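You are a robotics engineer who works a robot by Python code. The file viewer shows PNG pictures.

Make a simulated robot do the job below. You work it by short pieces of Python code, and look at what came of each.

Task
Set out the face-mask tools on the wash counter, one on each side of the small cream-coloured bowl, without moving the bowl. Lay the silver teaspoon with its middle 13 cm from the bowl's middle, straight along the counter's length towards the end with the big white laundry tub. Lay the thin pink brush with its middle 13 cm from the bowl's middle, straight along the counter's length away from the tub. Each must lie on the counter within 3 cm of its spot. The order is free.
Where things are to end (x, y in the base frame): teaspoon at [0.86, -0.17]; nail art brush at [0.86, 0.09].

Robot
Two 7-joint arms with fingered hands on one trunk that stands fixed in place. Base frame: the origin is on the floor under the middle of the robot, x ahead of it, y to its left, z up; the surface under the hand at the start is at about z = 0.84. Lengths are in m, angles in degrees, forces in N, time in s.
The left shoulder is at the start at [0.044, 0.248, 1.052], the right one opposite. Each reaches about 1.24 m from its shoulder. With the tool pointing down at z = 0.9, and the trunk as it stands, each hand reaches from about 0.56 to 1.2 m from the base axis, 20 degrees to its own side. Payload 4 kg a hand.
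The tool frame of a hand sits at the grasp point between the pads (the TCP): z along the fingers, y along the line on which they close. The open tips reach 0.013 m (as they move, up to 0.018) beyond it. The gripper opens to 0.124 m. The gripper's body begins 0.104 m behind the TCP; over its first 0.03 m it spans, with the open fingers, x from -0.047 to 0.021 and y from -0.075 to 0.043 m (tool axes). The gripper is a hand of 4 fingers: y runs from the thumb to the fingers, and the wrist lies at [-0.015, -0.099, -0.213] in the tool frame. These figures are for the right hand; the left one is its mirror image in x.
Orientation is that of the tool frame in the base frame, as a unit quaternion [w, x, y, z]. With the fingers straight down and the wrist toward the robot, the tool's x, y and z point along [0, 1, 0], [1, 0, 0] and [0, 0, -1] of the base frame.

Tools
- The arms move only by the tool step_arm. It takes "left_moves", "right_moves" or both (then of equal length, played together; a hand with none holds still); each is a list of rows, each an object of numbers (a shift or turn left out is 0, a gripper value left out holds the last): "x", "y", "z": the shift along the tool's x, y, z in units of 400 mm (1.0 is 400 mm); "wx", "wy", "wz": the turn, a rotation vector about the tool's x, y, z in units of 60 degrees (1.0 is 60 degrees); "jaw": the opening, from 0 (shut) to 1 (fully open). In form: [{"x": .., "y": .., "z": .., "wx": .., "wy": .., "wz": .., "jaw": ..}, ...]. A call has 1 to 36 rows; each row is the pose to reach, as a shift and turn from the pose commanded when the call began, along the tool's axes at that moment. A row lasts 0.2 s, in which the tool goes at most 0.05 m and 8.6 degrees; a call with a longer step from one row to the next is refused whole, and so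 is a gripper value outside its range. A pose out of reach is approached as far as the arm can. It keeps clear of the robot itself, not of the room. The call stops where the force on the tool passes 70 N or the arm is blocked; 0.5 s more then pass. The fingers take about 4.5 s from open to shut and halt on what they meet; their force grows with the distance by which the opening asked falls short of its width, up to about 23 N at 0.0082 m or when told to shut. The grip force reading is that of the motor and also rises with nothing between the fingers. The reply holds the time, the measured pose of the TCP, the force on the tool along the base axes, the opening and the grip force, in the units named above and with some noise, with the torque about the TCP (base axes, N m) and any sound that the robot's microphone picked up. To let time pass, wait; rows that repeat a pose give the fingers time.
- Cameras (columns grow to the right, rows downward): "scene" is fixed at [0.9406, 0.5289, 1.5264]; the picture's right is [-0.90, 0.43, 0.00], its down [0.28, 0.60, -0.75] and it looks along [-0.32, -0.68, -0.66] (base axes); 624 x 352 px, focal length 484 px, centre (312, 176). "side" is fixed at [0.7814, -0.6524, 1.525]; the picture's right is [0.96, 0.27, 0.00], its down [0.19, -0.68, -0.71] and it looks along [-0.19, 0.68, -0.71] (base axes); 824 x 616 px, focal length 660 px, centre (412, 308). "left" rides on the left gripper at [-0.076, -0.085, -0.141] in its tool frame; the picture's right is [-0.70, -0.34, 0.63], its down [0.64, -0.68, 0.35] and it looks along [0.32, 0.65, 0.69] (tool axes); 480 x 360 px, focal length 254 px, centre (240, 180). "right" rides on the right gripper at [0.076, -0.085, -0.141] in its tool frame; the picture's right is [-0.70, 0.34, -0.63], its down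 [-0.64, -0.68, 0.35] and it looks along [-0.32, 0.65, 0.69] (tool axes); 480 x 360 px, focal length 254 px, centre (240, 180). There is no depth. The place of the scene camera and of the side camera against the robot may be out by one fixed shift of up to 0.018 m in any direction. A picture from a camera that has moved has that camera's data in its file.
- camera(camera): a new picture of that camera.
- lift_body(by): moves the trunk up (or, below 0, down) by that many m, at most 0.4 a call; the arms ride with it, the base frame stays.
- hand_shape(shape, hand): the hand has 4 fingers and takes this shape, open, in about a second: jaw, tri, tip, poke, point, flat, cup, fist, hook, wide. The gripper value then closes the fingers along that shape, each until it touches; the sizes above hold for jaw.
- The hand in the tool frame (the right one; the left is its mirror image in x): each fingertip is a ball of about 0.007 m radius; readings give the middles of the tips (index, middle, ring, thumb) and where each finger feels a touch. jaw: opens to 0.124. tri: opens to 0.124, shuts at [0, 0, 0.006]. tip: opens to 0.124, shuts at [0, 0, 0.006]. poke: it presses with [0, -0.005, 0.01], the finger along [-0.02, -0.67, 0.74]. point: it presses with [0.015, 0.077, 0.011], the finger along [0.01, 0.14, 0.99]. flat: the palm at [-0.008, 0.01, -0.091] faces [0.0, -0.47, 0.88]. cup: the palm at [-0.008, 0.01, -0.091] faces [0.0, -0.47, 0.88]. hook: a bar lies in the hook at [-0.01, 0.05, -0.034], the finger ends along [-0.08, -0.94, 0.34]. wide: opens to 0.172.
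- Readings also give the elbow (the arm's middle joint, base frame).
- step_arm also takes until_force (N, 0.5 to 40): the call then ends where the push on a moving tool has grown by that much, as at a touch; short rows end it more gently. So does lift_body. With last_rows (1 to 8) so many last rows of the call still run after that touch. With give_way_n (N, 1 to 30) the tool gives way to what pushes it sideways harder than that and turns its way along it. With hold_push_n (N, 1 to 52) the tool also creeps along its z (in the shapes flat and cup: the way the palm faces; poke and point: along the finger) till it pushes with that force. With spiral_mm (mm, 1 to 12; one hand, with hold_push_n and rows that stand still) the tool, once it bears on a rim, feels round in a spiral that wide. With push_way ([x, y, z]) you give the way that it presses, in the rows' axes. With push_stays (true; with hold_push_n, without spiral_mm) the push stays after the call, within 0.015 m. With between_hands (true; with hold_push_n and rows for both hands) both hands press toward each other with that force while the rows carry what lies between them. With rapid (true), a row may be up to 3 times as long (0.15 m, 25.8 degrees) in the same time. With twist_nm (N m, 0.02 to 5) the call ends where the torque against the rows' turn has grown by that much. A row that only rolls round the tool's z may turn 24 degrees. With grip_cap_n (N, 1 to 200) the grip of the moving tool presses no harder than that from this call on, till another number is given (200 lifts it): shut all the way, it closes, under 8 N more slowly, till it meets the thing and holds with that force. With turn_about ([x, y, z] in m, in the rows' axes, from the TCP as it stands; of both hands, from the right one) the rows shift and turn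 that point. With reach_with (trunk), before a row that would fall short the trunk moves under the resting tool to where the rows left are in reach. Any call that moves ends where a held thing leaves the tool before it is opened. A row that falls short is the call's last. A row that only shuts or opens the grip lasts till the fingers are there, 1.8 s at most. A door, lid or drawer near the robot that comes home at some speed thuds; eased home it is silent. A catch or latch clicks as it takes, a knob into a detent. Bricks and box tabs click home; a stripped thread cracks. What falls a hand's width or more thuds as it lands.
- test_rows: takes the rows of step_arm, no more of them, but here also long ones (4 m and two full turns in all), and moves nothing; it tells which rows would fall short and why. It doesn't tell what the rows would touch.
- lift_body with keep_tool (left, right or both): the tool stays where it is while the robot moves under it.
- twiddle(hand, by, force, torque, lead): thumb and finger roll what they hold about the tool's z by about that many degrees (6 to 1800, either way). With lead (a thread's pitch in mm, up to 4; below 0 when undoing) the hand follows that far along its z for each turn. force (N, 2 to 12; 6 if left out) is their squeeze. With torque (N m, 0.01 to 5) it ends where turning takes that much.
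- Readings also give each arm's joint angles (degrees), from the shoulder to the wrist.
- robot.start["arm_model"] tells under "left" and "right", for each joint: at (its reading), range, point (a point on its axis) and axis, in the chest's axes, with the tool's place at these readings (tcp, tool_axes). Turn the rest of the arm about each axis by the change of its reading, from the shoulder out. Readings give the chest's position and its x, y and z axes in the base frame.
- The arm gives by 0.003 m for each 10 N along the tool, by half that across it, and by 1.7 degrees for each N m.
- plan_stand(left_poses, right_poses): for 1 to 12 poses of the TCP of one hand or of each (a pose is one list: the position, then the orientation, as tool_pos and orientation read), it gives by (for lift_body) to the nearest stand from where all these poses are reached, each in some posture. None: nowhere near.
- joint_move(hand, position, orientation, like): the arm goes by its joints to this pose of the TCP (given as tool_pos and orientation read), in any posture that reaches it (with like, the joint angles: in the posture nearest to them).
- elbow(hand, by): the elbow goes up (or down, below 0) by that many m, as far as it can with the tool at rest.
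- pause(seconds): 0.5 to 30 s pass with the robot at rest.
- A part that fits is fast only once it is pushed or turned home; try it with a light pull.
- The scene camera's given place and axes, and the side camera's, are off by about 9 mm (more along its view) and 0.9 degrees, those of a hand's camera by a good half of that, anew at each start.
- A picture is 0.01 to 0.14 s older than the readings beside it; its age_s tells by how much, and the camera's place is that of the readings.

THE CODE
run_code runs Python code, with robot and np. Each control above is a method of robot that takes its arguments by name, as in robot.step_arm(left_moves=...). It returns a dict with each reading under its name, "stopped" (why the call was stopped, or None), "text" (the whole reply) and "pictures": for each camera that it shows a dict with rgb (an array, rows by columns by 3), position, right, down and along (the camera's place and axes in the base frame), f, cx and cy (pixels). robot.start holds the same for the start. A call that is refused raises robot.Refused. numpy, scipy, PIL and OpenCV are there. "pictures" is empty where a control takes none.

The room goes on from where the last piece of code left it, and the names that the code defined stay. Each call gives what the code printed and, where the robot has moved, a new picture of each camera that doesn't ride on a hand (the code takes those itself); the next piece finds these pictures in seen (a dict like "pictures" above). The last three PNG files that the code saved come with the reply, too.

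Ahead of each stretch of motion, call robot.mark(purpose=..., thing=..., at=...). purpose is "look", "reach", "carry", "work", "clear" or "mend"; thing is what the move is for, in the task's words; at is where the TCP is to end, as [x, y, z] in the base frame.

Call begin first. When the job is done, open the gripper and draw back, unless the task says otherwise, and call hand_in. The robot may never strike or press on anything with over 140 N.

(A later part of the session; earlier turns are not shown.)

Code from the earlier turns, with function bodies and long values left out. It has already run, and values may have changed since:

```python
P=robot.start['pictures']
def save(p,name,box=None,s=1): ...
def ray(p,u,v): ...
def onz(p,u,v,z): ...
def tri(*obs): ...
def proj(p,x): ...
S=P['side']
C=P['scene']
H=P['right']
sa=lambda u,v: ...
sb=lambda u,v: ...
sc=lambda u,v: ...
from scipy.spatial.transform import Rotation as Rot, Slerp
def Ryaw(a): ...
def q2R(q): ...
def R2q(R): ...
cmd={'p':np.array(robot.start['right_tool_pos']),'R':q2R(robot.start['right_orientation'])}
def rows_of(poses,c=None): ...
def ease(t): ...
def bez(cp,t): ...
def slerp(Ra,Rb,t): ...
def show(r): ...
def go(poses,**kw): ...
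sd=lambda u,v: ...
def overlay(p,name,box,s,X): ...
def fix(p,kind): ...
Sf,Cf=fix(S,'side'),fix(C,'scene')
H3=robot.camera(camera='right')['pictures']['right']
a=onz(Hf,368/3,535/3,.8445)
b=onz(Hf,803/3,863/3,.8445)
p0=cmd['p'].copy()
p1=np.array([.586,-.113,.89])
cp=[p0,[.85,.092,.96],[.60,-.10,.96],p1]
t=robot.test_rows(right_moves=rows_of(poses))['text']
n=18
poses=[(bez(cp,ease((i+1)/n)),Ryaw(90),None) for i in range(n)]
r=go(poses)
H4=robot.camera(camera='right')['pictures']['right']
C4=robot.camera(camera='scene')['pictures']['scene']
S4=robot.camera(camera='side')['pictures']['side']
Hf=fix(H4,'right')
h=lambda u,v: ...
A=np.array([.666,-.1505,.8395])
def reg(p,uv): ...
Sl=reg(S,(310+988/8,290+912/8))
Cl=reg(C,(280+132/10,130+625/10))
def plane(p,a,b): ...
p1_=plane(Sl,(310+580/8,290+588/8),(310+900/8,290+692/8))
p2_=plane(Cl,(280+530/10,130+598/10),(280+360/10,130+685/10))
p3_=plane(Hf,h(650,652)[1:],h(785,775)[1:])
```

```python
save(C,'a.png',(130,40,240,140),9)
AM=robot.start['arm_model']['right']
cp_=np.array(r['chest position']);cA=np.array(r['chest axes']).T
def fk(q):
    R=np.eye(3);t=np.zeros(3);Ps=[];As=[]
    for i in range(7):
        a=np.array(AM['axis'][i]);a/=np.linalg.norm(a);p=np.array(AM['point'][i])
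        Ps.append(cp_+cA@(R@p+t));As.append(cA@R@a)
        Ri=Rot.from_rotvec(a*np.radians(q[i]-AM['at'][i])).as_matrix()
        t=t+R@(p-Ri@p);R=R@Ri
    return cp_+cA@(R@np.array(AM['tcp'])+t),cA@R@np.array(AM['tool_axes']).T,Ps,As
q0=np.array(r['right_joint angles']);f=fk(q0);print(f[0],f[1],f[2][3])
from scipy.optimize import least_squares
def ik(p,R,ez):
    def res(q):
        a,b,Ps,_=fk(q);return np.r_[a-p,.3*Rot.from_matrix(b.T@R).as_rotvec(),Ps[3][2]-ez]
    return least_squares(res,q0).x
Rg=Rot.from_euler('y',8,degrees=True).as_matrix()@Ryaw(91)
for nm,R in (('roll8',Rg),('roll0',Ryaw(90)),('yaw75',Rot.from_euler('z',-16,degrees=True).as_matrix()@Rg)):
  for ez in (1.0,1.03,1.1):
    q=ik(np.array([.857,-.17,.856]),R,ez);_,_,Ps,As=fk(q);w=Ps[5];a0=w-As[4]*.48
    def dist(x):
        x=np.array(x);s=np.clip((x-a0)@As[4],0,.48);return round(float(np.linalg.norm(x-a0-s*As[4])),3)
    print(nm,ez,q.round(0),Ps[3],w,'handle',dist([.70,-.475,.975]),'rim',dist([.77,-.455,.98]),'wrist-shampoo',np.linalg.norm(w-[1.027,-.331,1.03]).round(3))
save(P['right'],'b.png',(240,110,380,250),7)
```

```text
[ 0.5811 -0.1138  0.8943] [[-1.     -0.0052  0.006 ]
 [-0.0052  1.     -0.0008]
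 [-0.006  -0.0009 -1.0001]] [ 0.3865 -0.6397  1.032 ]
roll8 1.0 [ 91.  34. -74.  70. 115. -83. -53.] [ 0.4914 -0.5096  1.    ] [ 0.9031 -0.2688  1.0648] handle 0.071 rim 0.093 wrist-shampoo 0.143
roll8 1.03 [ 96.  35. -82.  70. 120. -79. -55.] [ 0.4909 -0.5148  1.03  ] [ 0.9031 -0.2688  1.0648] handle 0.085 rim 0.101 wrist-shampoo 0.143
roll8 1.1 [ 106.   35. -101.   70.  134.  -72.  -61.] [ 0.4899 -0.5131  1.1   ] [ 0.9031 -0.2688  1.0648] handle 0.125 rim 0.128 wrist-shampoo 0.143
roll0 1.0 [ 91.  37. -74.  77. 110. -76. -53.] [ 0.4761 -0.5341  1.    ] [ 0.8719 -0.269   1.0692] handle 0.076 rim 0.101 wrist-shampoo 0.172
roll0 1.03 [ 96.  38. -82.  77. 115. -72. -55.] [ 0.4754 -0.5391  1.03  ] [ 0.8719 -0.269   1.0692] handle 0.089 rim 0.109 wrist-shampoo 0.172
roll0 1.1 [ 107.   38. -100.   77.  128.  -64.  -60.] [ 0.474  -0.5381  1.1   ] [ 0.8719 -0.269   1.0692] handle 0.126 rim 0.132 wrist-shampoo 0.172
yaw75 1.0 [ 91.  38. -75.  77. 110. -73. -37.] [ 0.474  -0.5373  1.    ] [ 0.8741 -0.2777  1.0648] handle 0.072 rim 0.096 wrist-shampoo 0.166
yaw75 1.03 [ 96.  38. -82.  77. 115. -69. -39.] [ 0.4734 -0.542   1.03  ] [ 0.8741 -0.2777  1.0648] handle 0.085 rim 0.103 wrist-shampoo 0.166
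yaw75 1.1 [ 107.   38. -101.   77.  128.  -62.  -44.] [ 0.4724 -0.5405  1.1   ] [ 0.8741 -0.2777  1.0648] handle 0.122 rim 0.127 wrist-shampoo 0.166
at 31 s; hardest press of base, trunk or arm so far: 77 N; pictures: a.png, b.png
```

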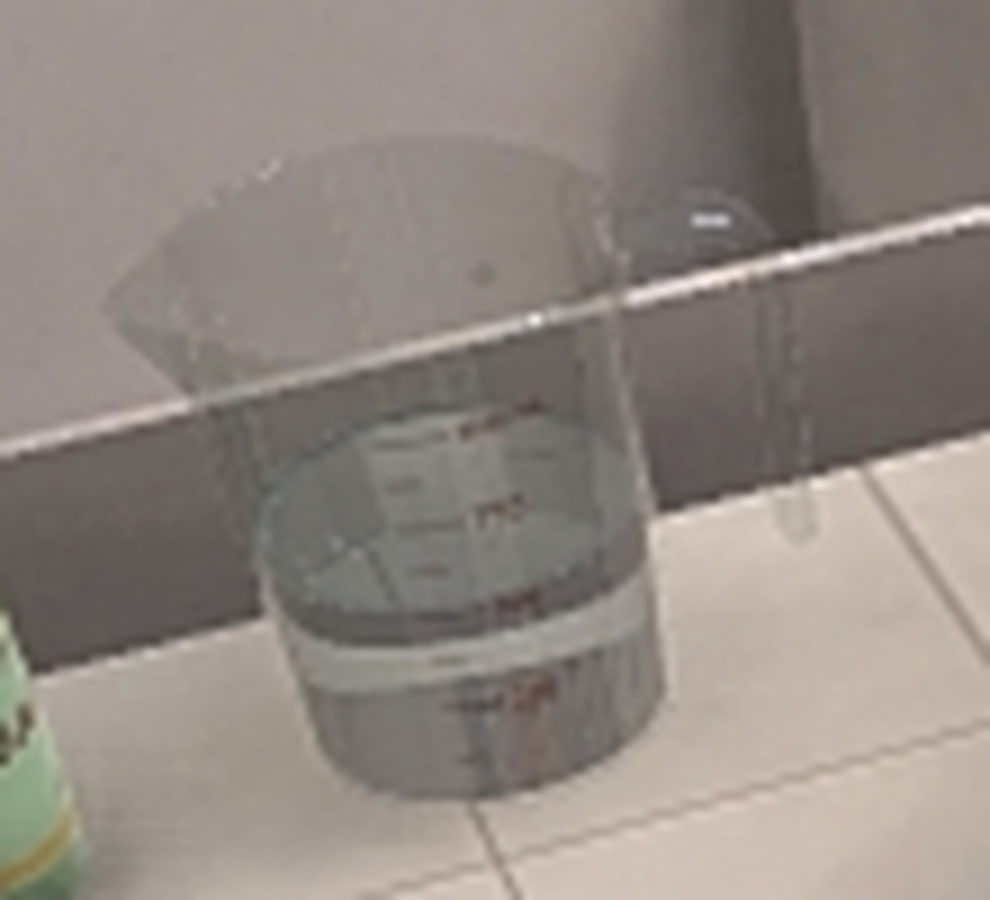

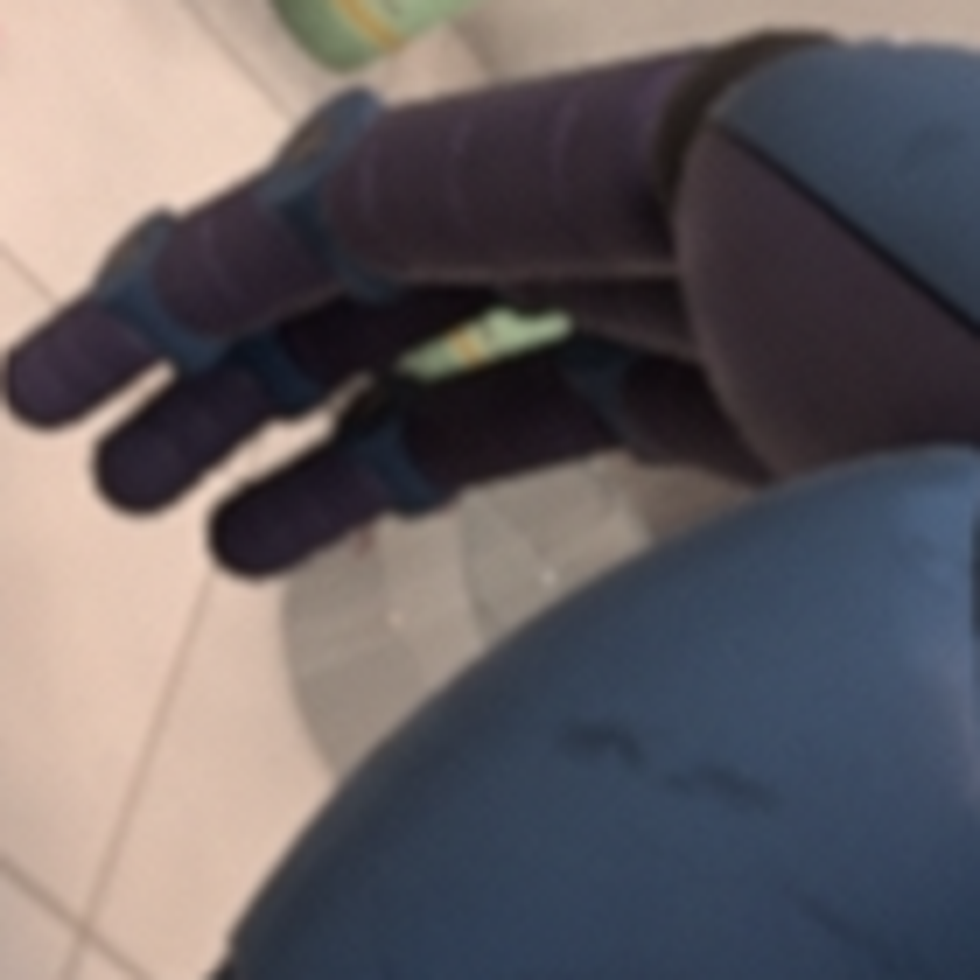

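```python
print('shampoo cap',tri((Sf,772,531),(fix(H,'right'),655/2,68/2)))
robot.mark(purpose='reach',thing='silver teaspoon',at=[.586,-.1125,.856])
r=robot.elbow(hand='right',by=0.11);print(r['stopped'],r['right_elbow'],r['right_tool_pos'],r['right_orientation'])
cmd['p']=np.array(r['right_tool_pos']);p0=cmd['p'].copy()
g=np.array([.586,-.1127,.8555]);n=9
poses=[]
for i in range(n):
    t=ease((i+1)/n);poses.append((p0+(g-p0)*t,slerp(Ryaw(90),Rg,min(1,t*1.2)),.28-.08*t))
r=go(poses,until_force=2.5)
H5=robot.camera(camera='right')['pictures']['right'];save(H5,'a.png',(120,120,360,330),5)
S5=robot.camera(camera='side')['pictures']['side'];save(S5,'c.png',(310,290,460,410),8)
```

```text
shampoo cap (array([ 0.9965, -0.3254,  1.0165]), [0.0029, 0.0029])
None [0.3746, -0.641, 1.1382] [0.5858, -0.1142, 0.8909] [0.0, -0.003, 1.0, 0.0]
stopped: None
time_s: 35.1
right_tool_pos: [0.5853, -0.1143, 0.8546]
right_orientation: [-0.069, -0.009, 0.998, 0.002]
right_wrist_force: [0.1, -1.0, 0.1]
right_ft_torque: [0.01, 0.0, -0.03]
right_finger_gap: 0.026
right_gripper_force: 0.0
right_shape: jaw
right_fingertips: [[0.0083, 0.0204, 0.0036], [-0.0094, 0.0195, 0.0038], [-0.0252, 0.0195, -0.0006], [0.0003, -0.0204, 0.0067]]
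right_joint angles: [111.5, 51.1, -102.4, 117.3, 121.4, -54.6, -33.1]
right_elbow: [0.3921, -0.6314, 1.1173]
right joints allow a turn about the tool's z of: [210.0, -150.0]
chest position: [0.011, -0.0007, 1.0557]
hardest press of base, trunk or arm so far: 77 N
stops so far: 1
at 35 s; hardest press of base, trunk or arm so far: 77 N; pictures: scene, side, a.png, c.png
```

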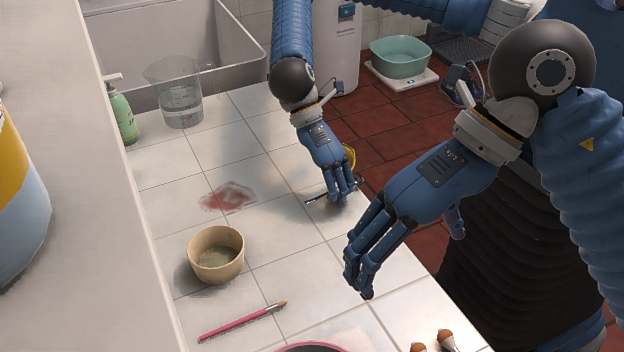

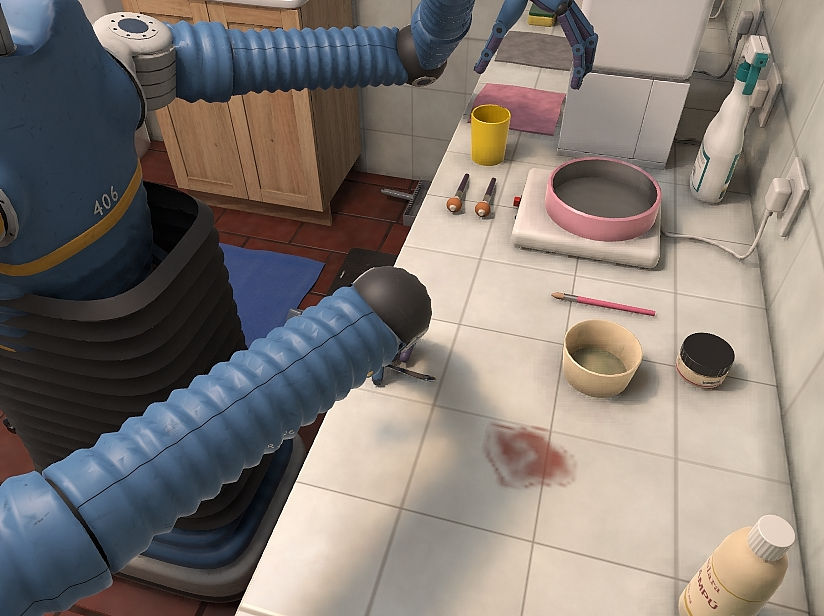

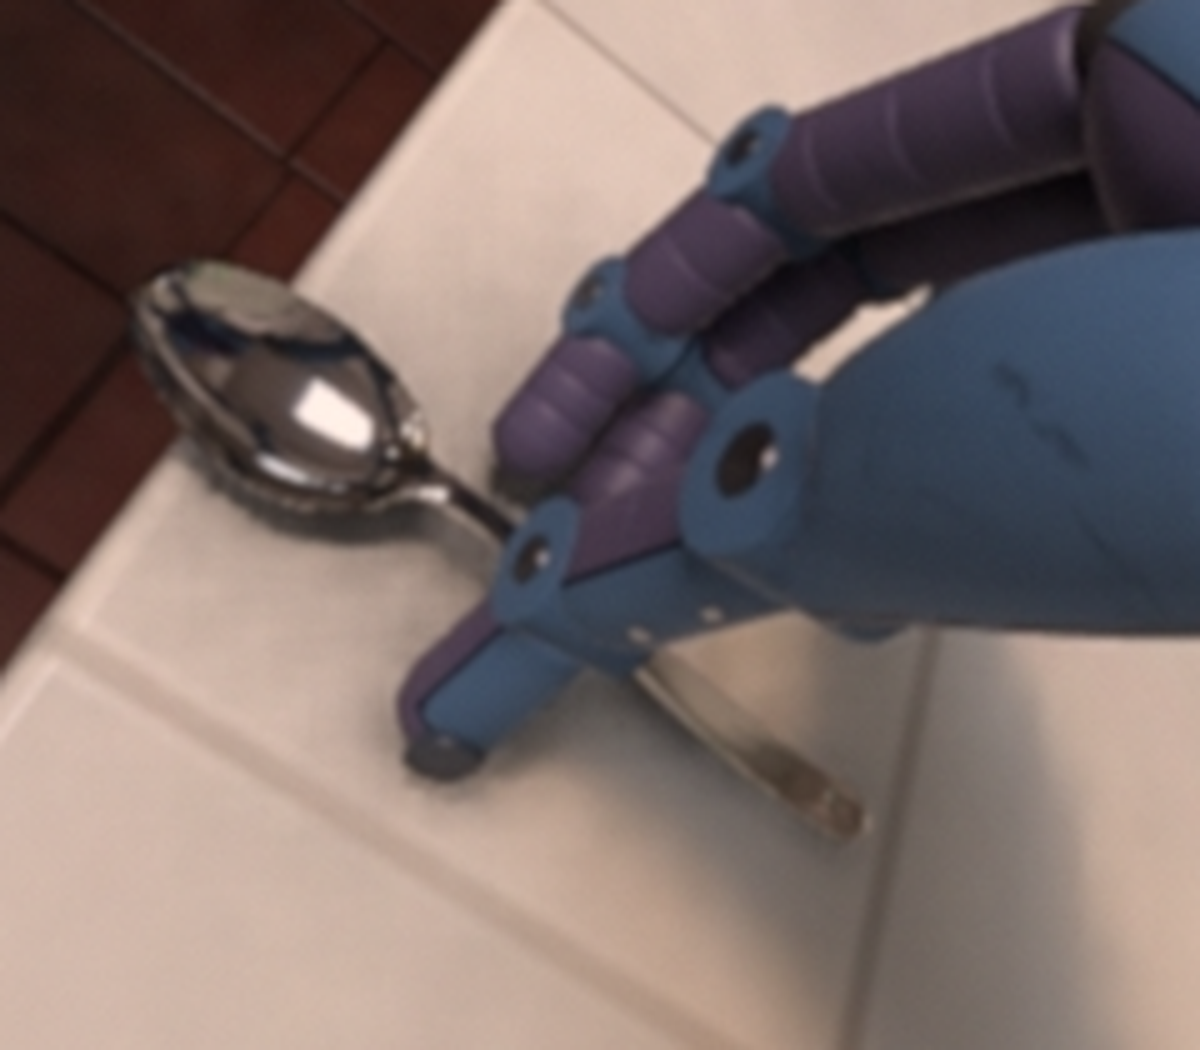

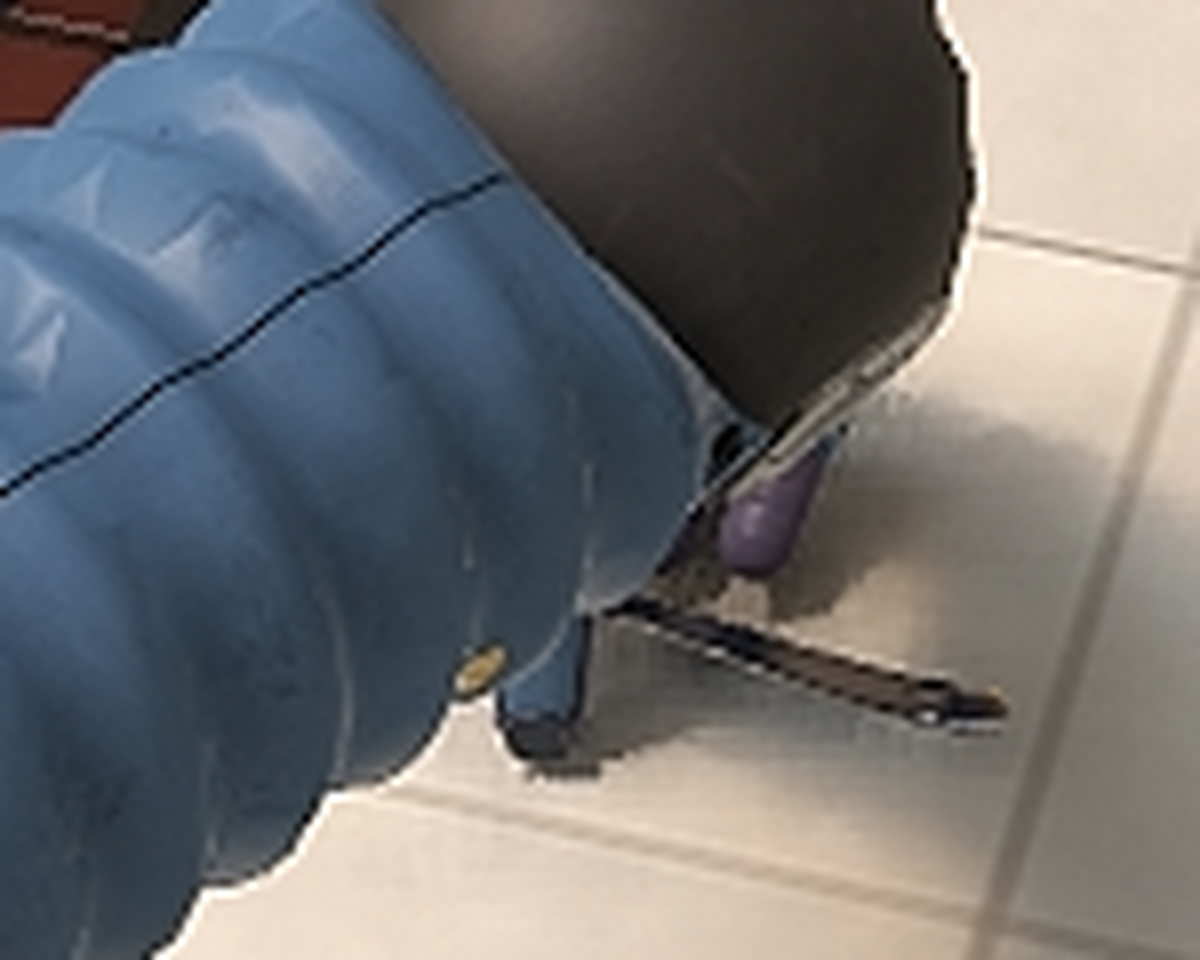

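```python
cmd['p']=np.array(r['right_tool_pos']);p0=cmd['p'].copy()
poses=[(p0+np.array([0,.0015,.0005])*min(1,(i+1)/2),Rg,max(0,.2-.04*(i+1))) for i in range(5)]
poses+= [poses[-1]]*2
r=go(poses,grip_cap_n=8)
H5=robot.camera(camera='right')['pictures']['right'];save(H5,'a.png',(120,120,360,330),5)
S5=robot.camera(camera='side')['pictures']['side'];save(S5,'c.png',(310,290,460,410),8)
```

```text
stopped: None
time_s: 38.1
right_tool_pos: [0.5861, -0.1094, 0.8564]
right_orientation: [-0.068, -0.01, 0.998, 0.001]
right_wrist_force: [0.7, -0.1, 1.6]
right_mean force: [-0.29, 0.0, 0.37]
right_ft_torque: [0.01, -0.01, 0.02]
right_finger_gap: 0.0033
right_gripper_force: 8.0
right_shape: jaw
right_fingertips: [[0.0076, 0.0088, 0.0042], [-0.0087, 0.009, 0.0046], [-0.0266, 0.006, 0.0002], [0.0007, -0.0075, 0.0056]]
right_touch: [[0.0078, 0.0045, 0.0048], [-0.009, 0.0044, 0.005], [-0.0269, 0.0036, 0.0057], [0.0, -0.0015, 0.0047]]
right_joint angles: [111.5, 50.9, -102.3, 117.3, 121.4, -54.6, -32.9]
right_elbow: [0.3936, -0.6296, 1.1167]
right joints allow a turn about the tool's z of: [210.0, -150.0]
chest position: [0.0108, -0.0007, 1.0557]
hardest press of base, trunk or arm so far: 77 N
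stops so far: 1
at 38 s; hardest press of base, trunk or arm so far: 77 N; pictures: scene, side, a.png, c.png
```

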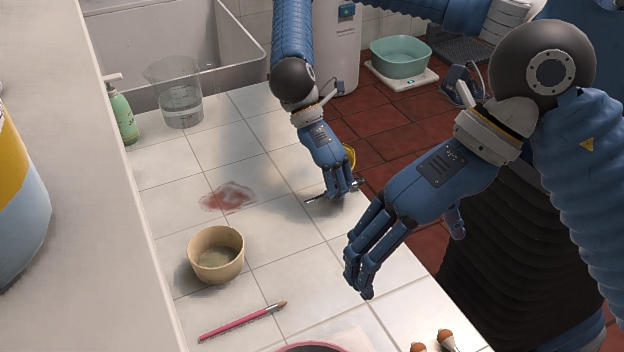

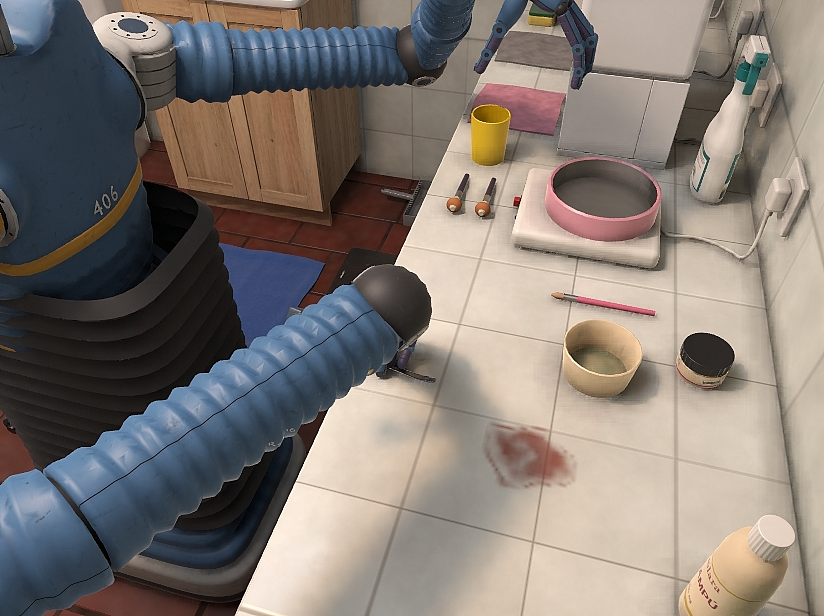

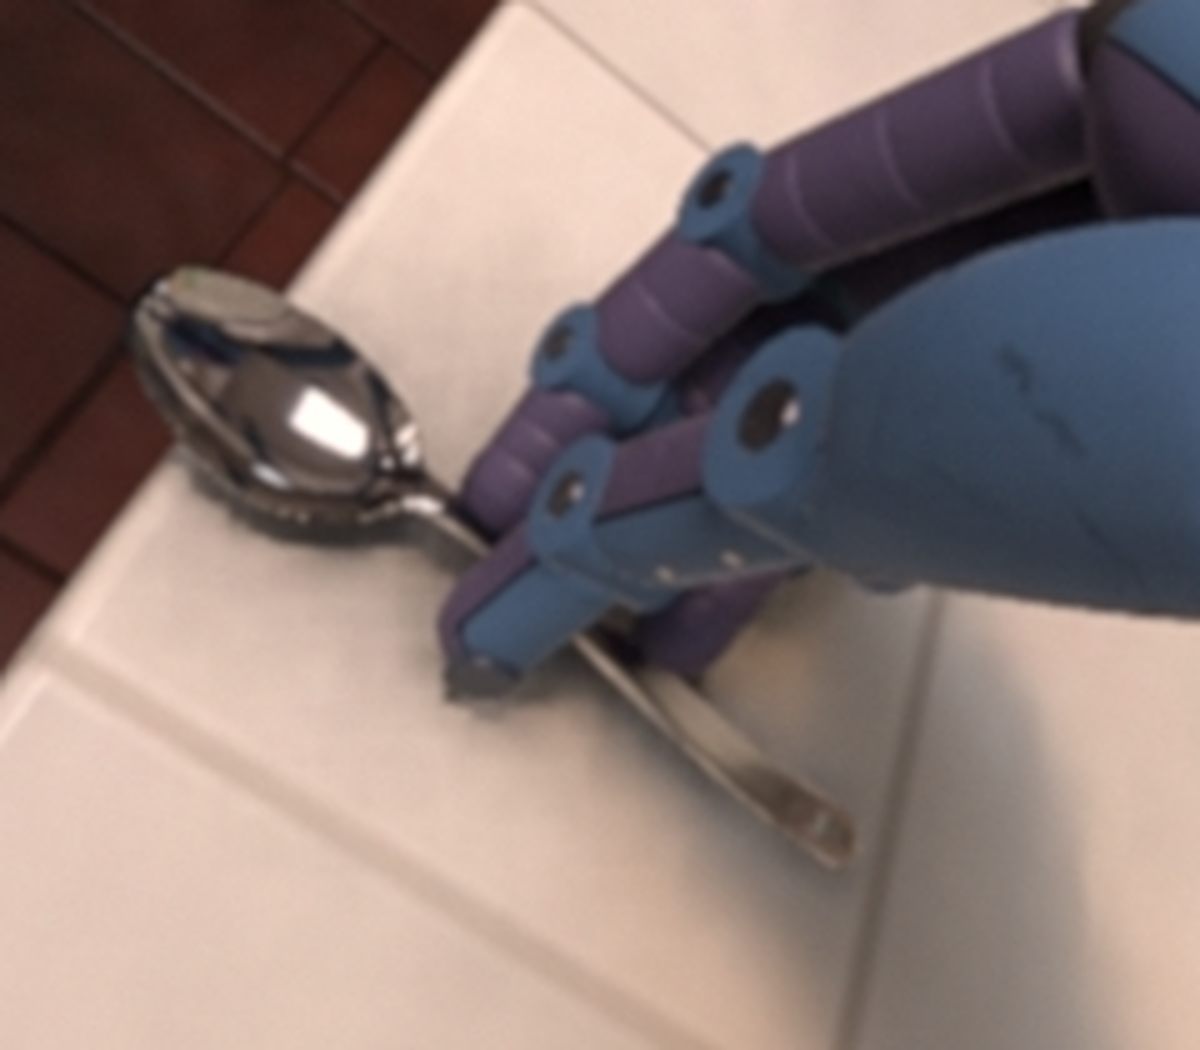

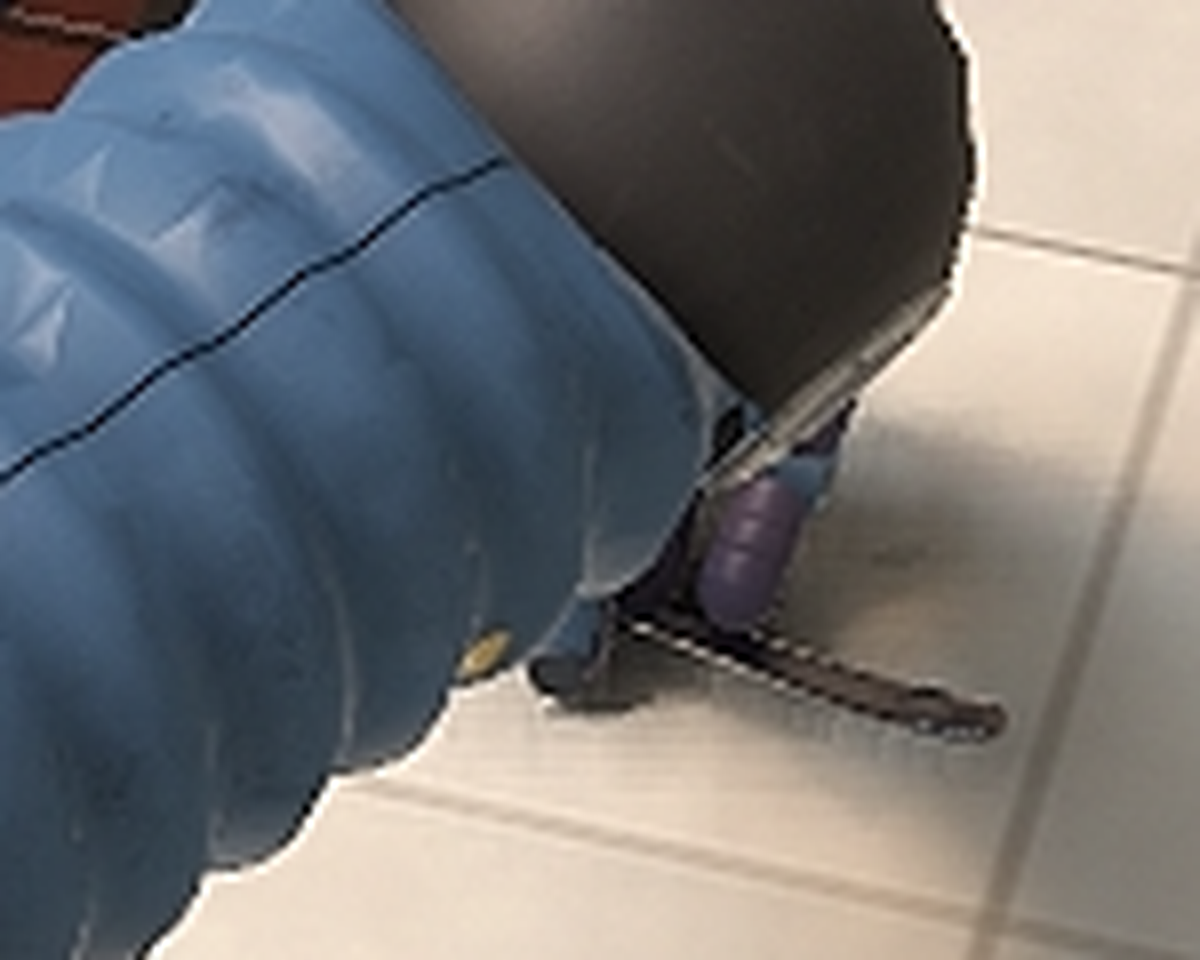

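```python
cmd['p']=np.array([.586,-.1108,.856]);p0=cmd['p'].copy();p1=np.array([.859,-.174,.878]);n=18
cp=[p0,[.590,-.111,.91],[.68,-.185,.895],[.855,-.18,.915],p1]
poses=[(bez(cp,ease((i+1)/n)),Rg,None) for i in range(n)]
print('least knuckle gap to bowl',min(np.linalg.norm(p[:2]+[dx,.06]-np.array([.861,-.039]))-.05 for p,_,_ in poses for dx in (-.02,0,.025,.05)))
t=robot.test_rows(right_moves=rows_of(poses))['text'];print(t)
assert 'every row is in reach' in t
robot.mark(purpose='carry',thing='silver teaspoon',at=[.859,-.173,.856])
r=go(poses)
H6=robot.camera(camera='right')['pictures']['right'];save(H6,'a.png',None,3)
```

```text
least knuckle gap to bowl 0.025026661927610758
every row is in reach
right fingertips at the last pose, as now bent (base frame): [[0.85, -0.165, 0.875], [0.867, -0.165, 0.872], [0.885, -0.168, 0.874], [0.858, -0.182, 0.872]]
stopped: None
time_s: 42.1
right_tool_pos: [0.8591, -0.1732, 0.8772]
right_orientation: [-0.069, -0.008, 0.998, 0.001]
right_wrist_force: [0.8, -0.9, -1.1]
right_ft_torque: [-0.03, 0.0, 0.01]
right_finger_gap: 0.0031
right_gripper_force: 8.3
right_shape: jaw
right_fingertips: [[0.0076, 0.0088, 0.0042], [-0.0087, 0.009, 0.0046], [-0.0266, 0.006, 0.0002], [0.0007, -0.0075, 0.0056]]
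right_touch: [[0.009, 0.0046, 0.0062], [-0.0089, 0.0038, 0.0056], [-0.0295, 0.0033, 0.0061], [0.0004, -0.0026, 0.0057]]
right_joint angles: [106.6, 35.6, -97.7, 71.4, 132.1, -74.1, -58.8]
right_elbow: [0.4837, -0.5252, 1.1014]
right joints allow a turn about the tool's z of: [240.0, -100.0]
chest position: [0.0123, 0.0006, 1.0566]
hardest press of base, trunk or arm so far: 77 N
stops so far: 1
at 42 s; hardest press of base, trunk or arm so far: 77 N; pictures: scene, side, a.png
```

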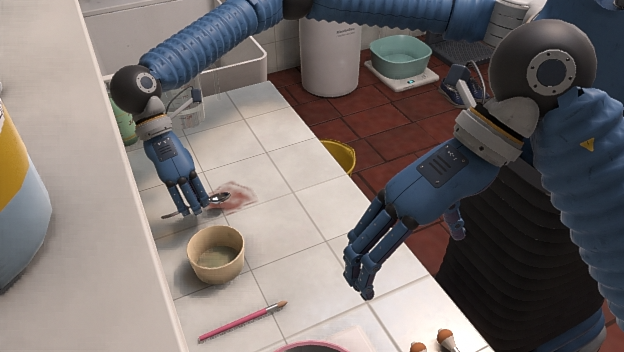

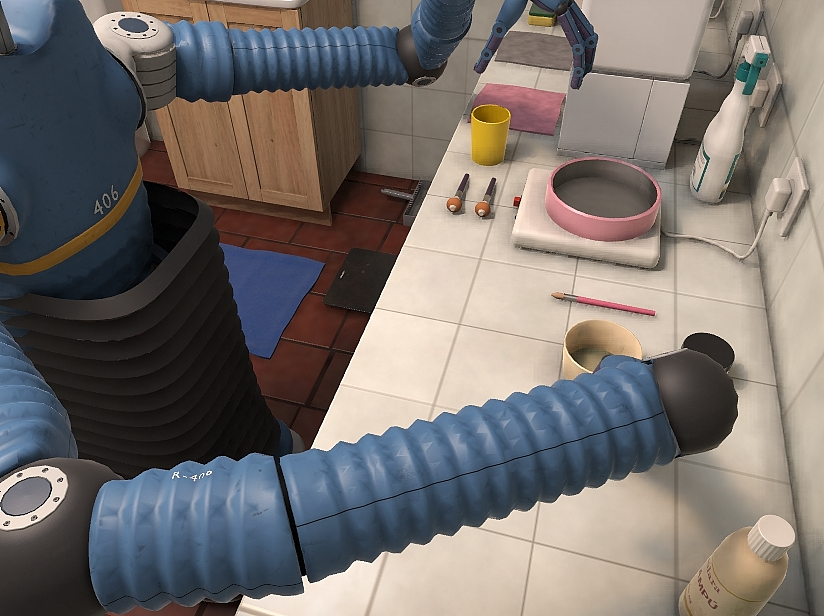

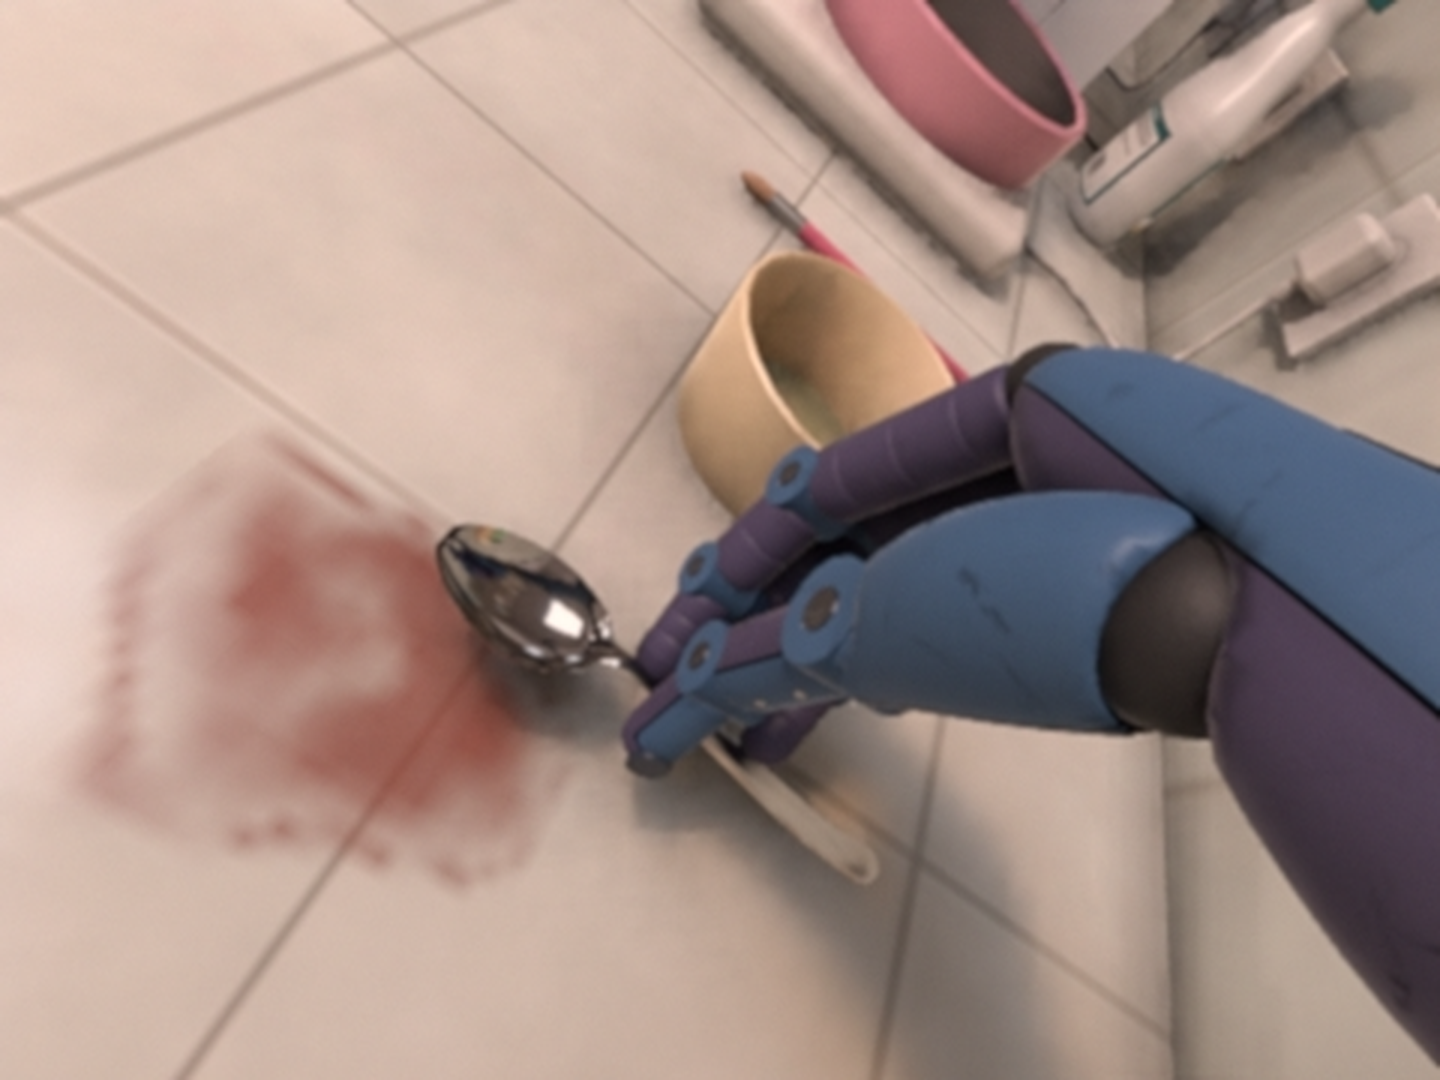

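```python
zs=[.874,.869,.864,.861,.859,.858,.857,.856,.855,.854,.853]
poses=[(np.array([.859,-.1735,z]),Rg,None) for z in zs]
r=go(poses,until_force=1.5)
H6=robot.camera(camera='right')['pictures']['right'];save(H6,'a.png',(120,120,360,330),5)
```

```text
stopped: stopped in row 10 (right hand): the force on the tool changed by as much as was asked; the commanded pose now lies on the row's line, as far along as the tool got
time_s: 44.6
right_tool_pos: [0.859, -0.1747, 0.8565]
right_orientation: [-0.069, -0.008, 0.998, 0.001]
right_wrist_force: [0.5, 0.0, 1.1]
right_ft_torque: [0.0, 0.01, 0.02]
right_finger_gap: 0.0055
right_gripper_force: 7.7
right_shape: jaw
right_fingertips: [[0.0076, 0.0088, 0.0042], [-0.0103, 0.0089, 0.0038], [-0.0266, 0.006, 0.0002], [0.0002, -0.0083, 0.0061]]
right_touch: [[0.0079, 0.0038, 0.0053], [-0.0086, 0.0032, 0.0055], [-0.0292, 0.0033, 0.0057], [-0.0004, -0.0017, 0.0058]]
right_joint angles: [104.9, 35.7, -97.3, 71.5, 131.2, -73.2, -59.3]
right_elbow: [0.4853, -0.5212, 1.0924]
right joints allow a turn about the tool's z of: [240.0, -100.0]
chest position: [0.0123, 0.0006, 1.0566]
hardest press of base, trunk or arm so far: 77 N
stops so far: 1
stopped in row 10 (right hand): the force on the tool changed by as much as was asked; the commanded pose now lies on the row's line, as far along as the tool got
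at 45 s; hardest press of base, trunk or arm so far: 77 N; pictures: scene, side, a.png
```

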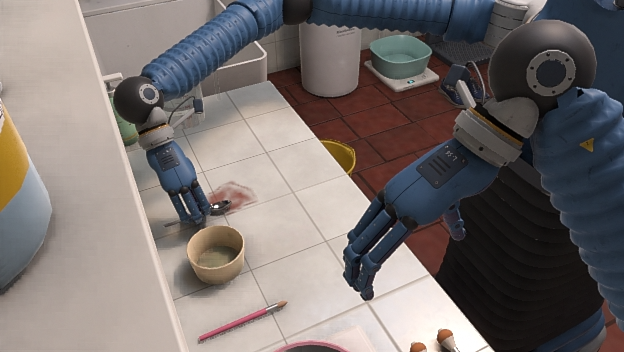

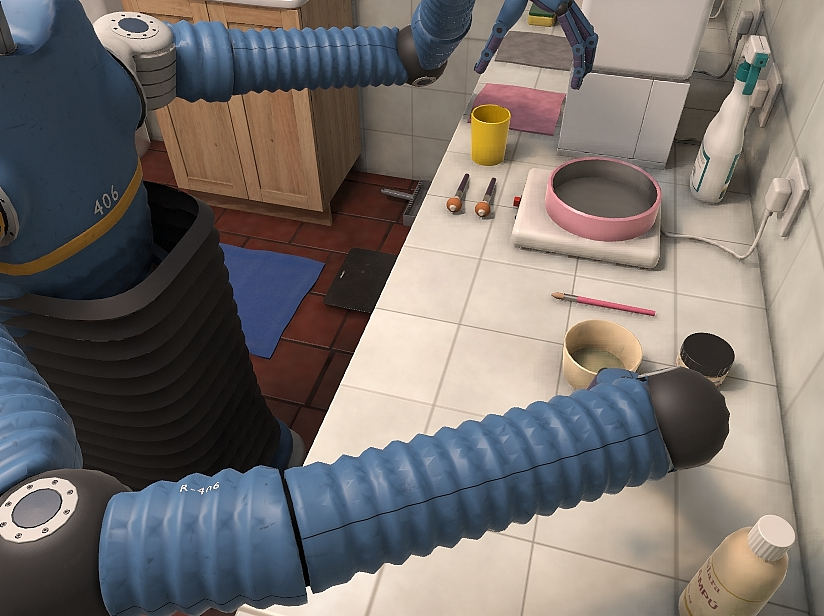

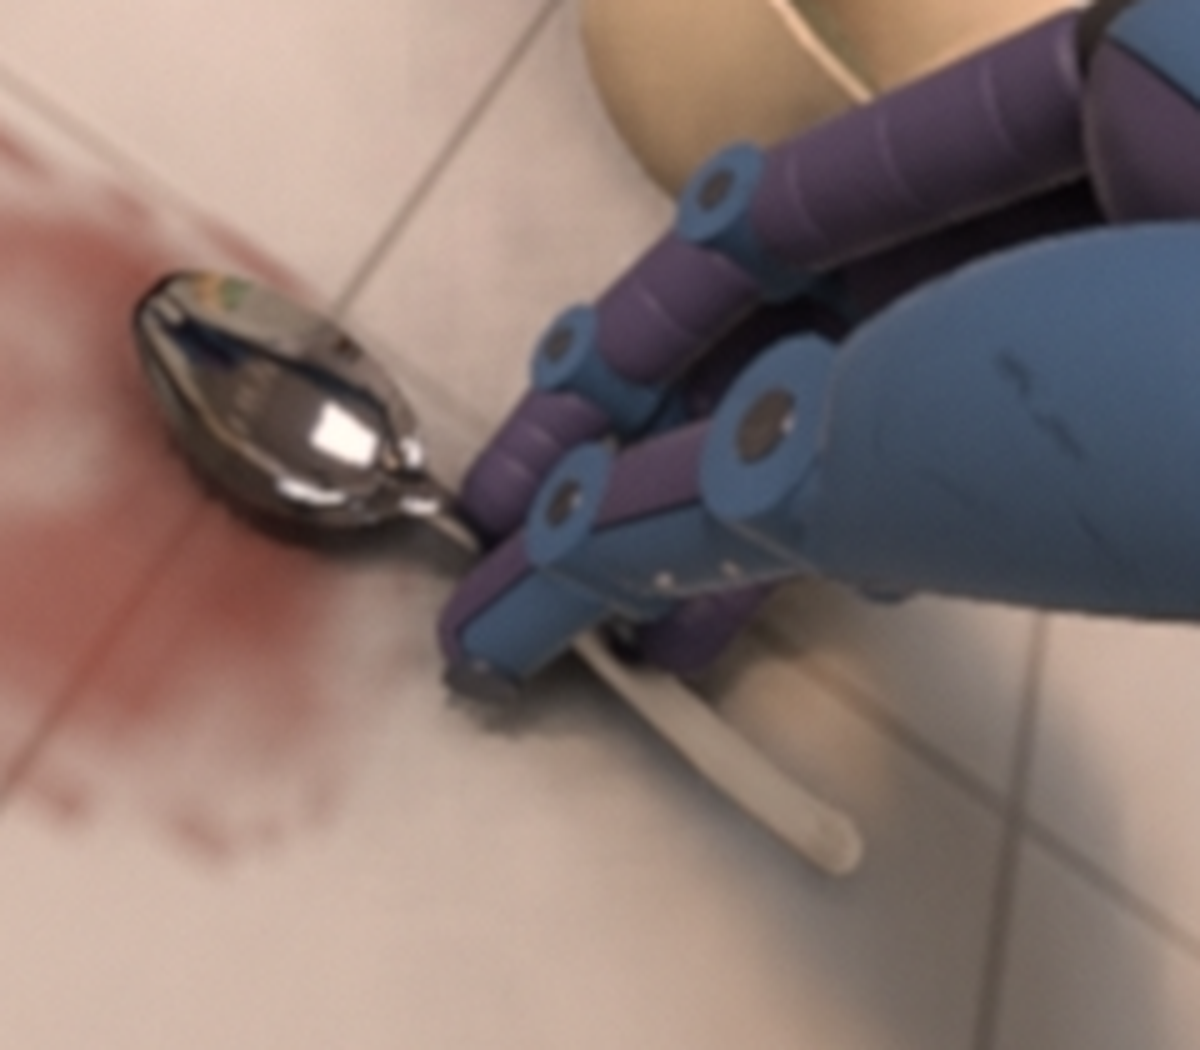

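```python
cmd['R']=Rg;p0=cmd['p'].copy();p1=np.array([.64,-.23,1.0])
poses=[(p0+[0,dy,dz],Rg,j) for dy,dz,j in [(0,0,.05),(0,0,.08),(0,0,.11),(-.001,.0005,.145),(-.002,.001,.18),(-.002,.002,.19),(-.002,.006,.19),(-.002,.014,.19),(-.002,.026,.19)]]
pa=poses[-1][0];n=22
for i in range(n):
    s=(i+1)/n;t=np.sin(s*np.pi/2)
    poses.append((bez([pa,pa+[0,-.003,.075],[.76,-.21,1.0],p1],t),slerp(Rg,Ryaw(90),ease(s)),.19+.81*max(0,(i+1-3)/(n-3))))
t=robot.test_rows(right_moves=rows_of(poses))['text'];print(t)
assert 'every row is in reach' in t
robot.mark(purpose='clear',thing='silver teaspoon',at=[.64,-.23,1.0])
r=go(poses)
S7=robot.camera(camera='side')['pictures']['side'];save(S7,'a.png',(470,260,750,510),5)
C7=robot.camera(camera='scene')['pictures']['scene'];save(C7,'b.png',(140,170,320,352),6)
```

```text
every row is in reach
right fingertips at the last pose, as now bent (base frame): [[0.632, -0.221, 0.996], [0.65, -0.221, 0.996], [0.666, -0.224, 1.0], [0.64, -0.238, 0.993]]
stopped: None
time_s: 51.7
right_tool_pos: [0.6399, -0.2306, 1.0]
right_orientation: [0.001, -0.002, 1.0, -0.002]
right_wrist_force: [-1.0, 0.5, -0.2]
right_ft_torque: [-0.02, 0.03, 0.01]
right_finger_gap: 0.1159
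right_gripper_force: 0.0
right_shape: jaw
right_fingertips: [[0.0075, 0.0673, 0.005], [-0.009, 0.0672, 0.0056], [-0.0245, 0.067, 0.0023], [0.0001, -0.0661, 0.0021]]
right_joint angles: [118.8, 59.4, -95.1, 110.3, 126.9, -68.7, -42.0]
right_elbow: [0.3262, -0.6786, 1.1469]
right joints allow a turn about the tool's z of: [210.0, -140.0]
chest position: [0.0103, -0.0006, 1.0563]
hardest press of base, trunk or arm so far: 77 N
stops so far: 1
at 52 s; hardest press of base, trunk or arm so far: 77 N; pictures: scene, side, a.png, b.png
```

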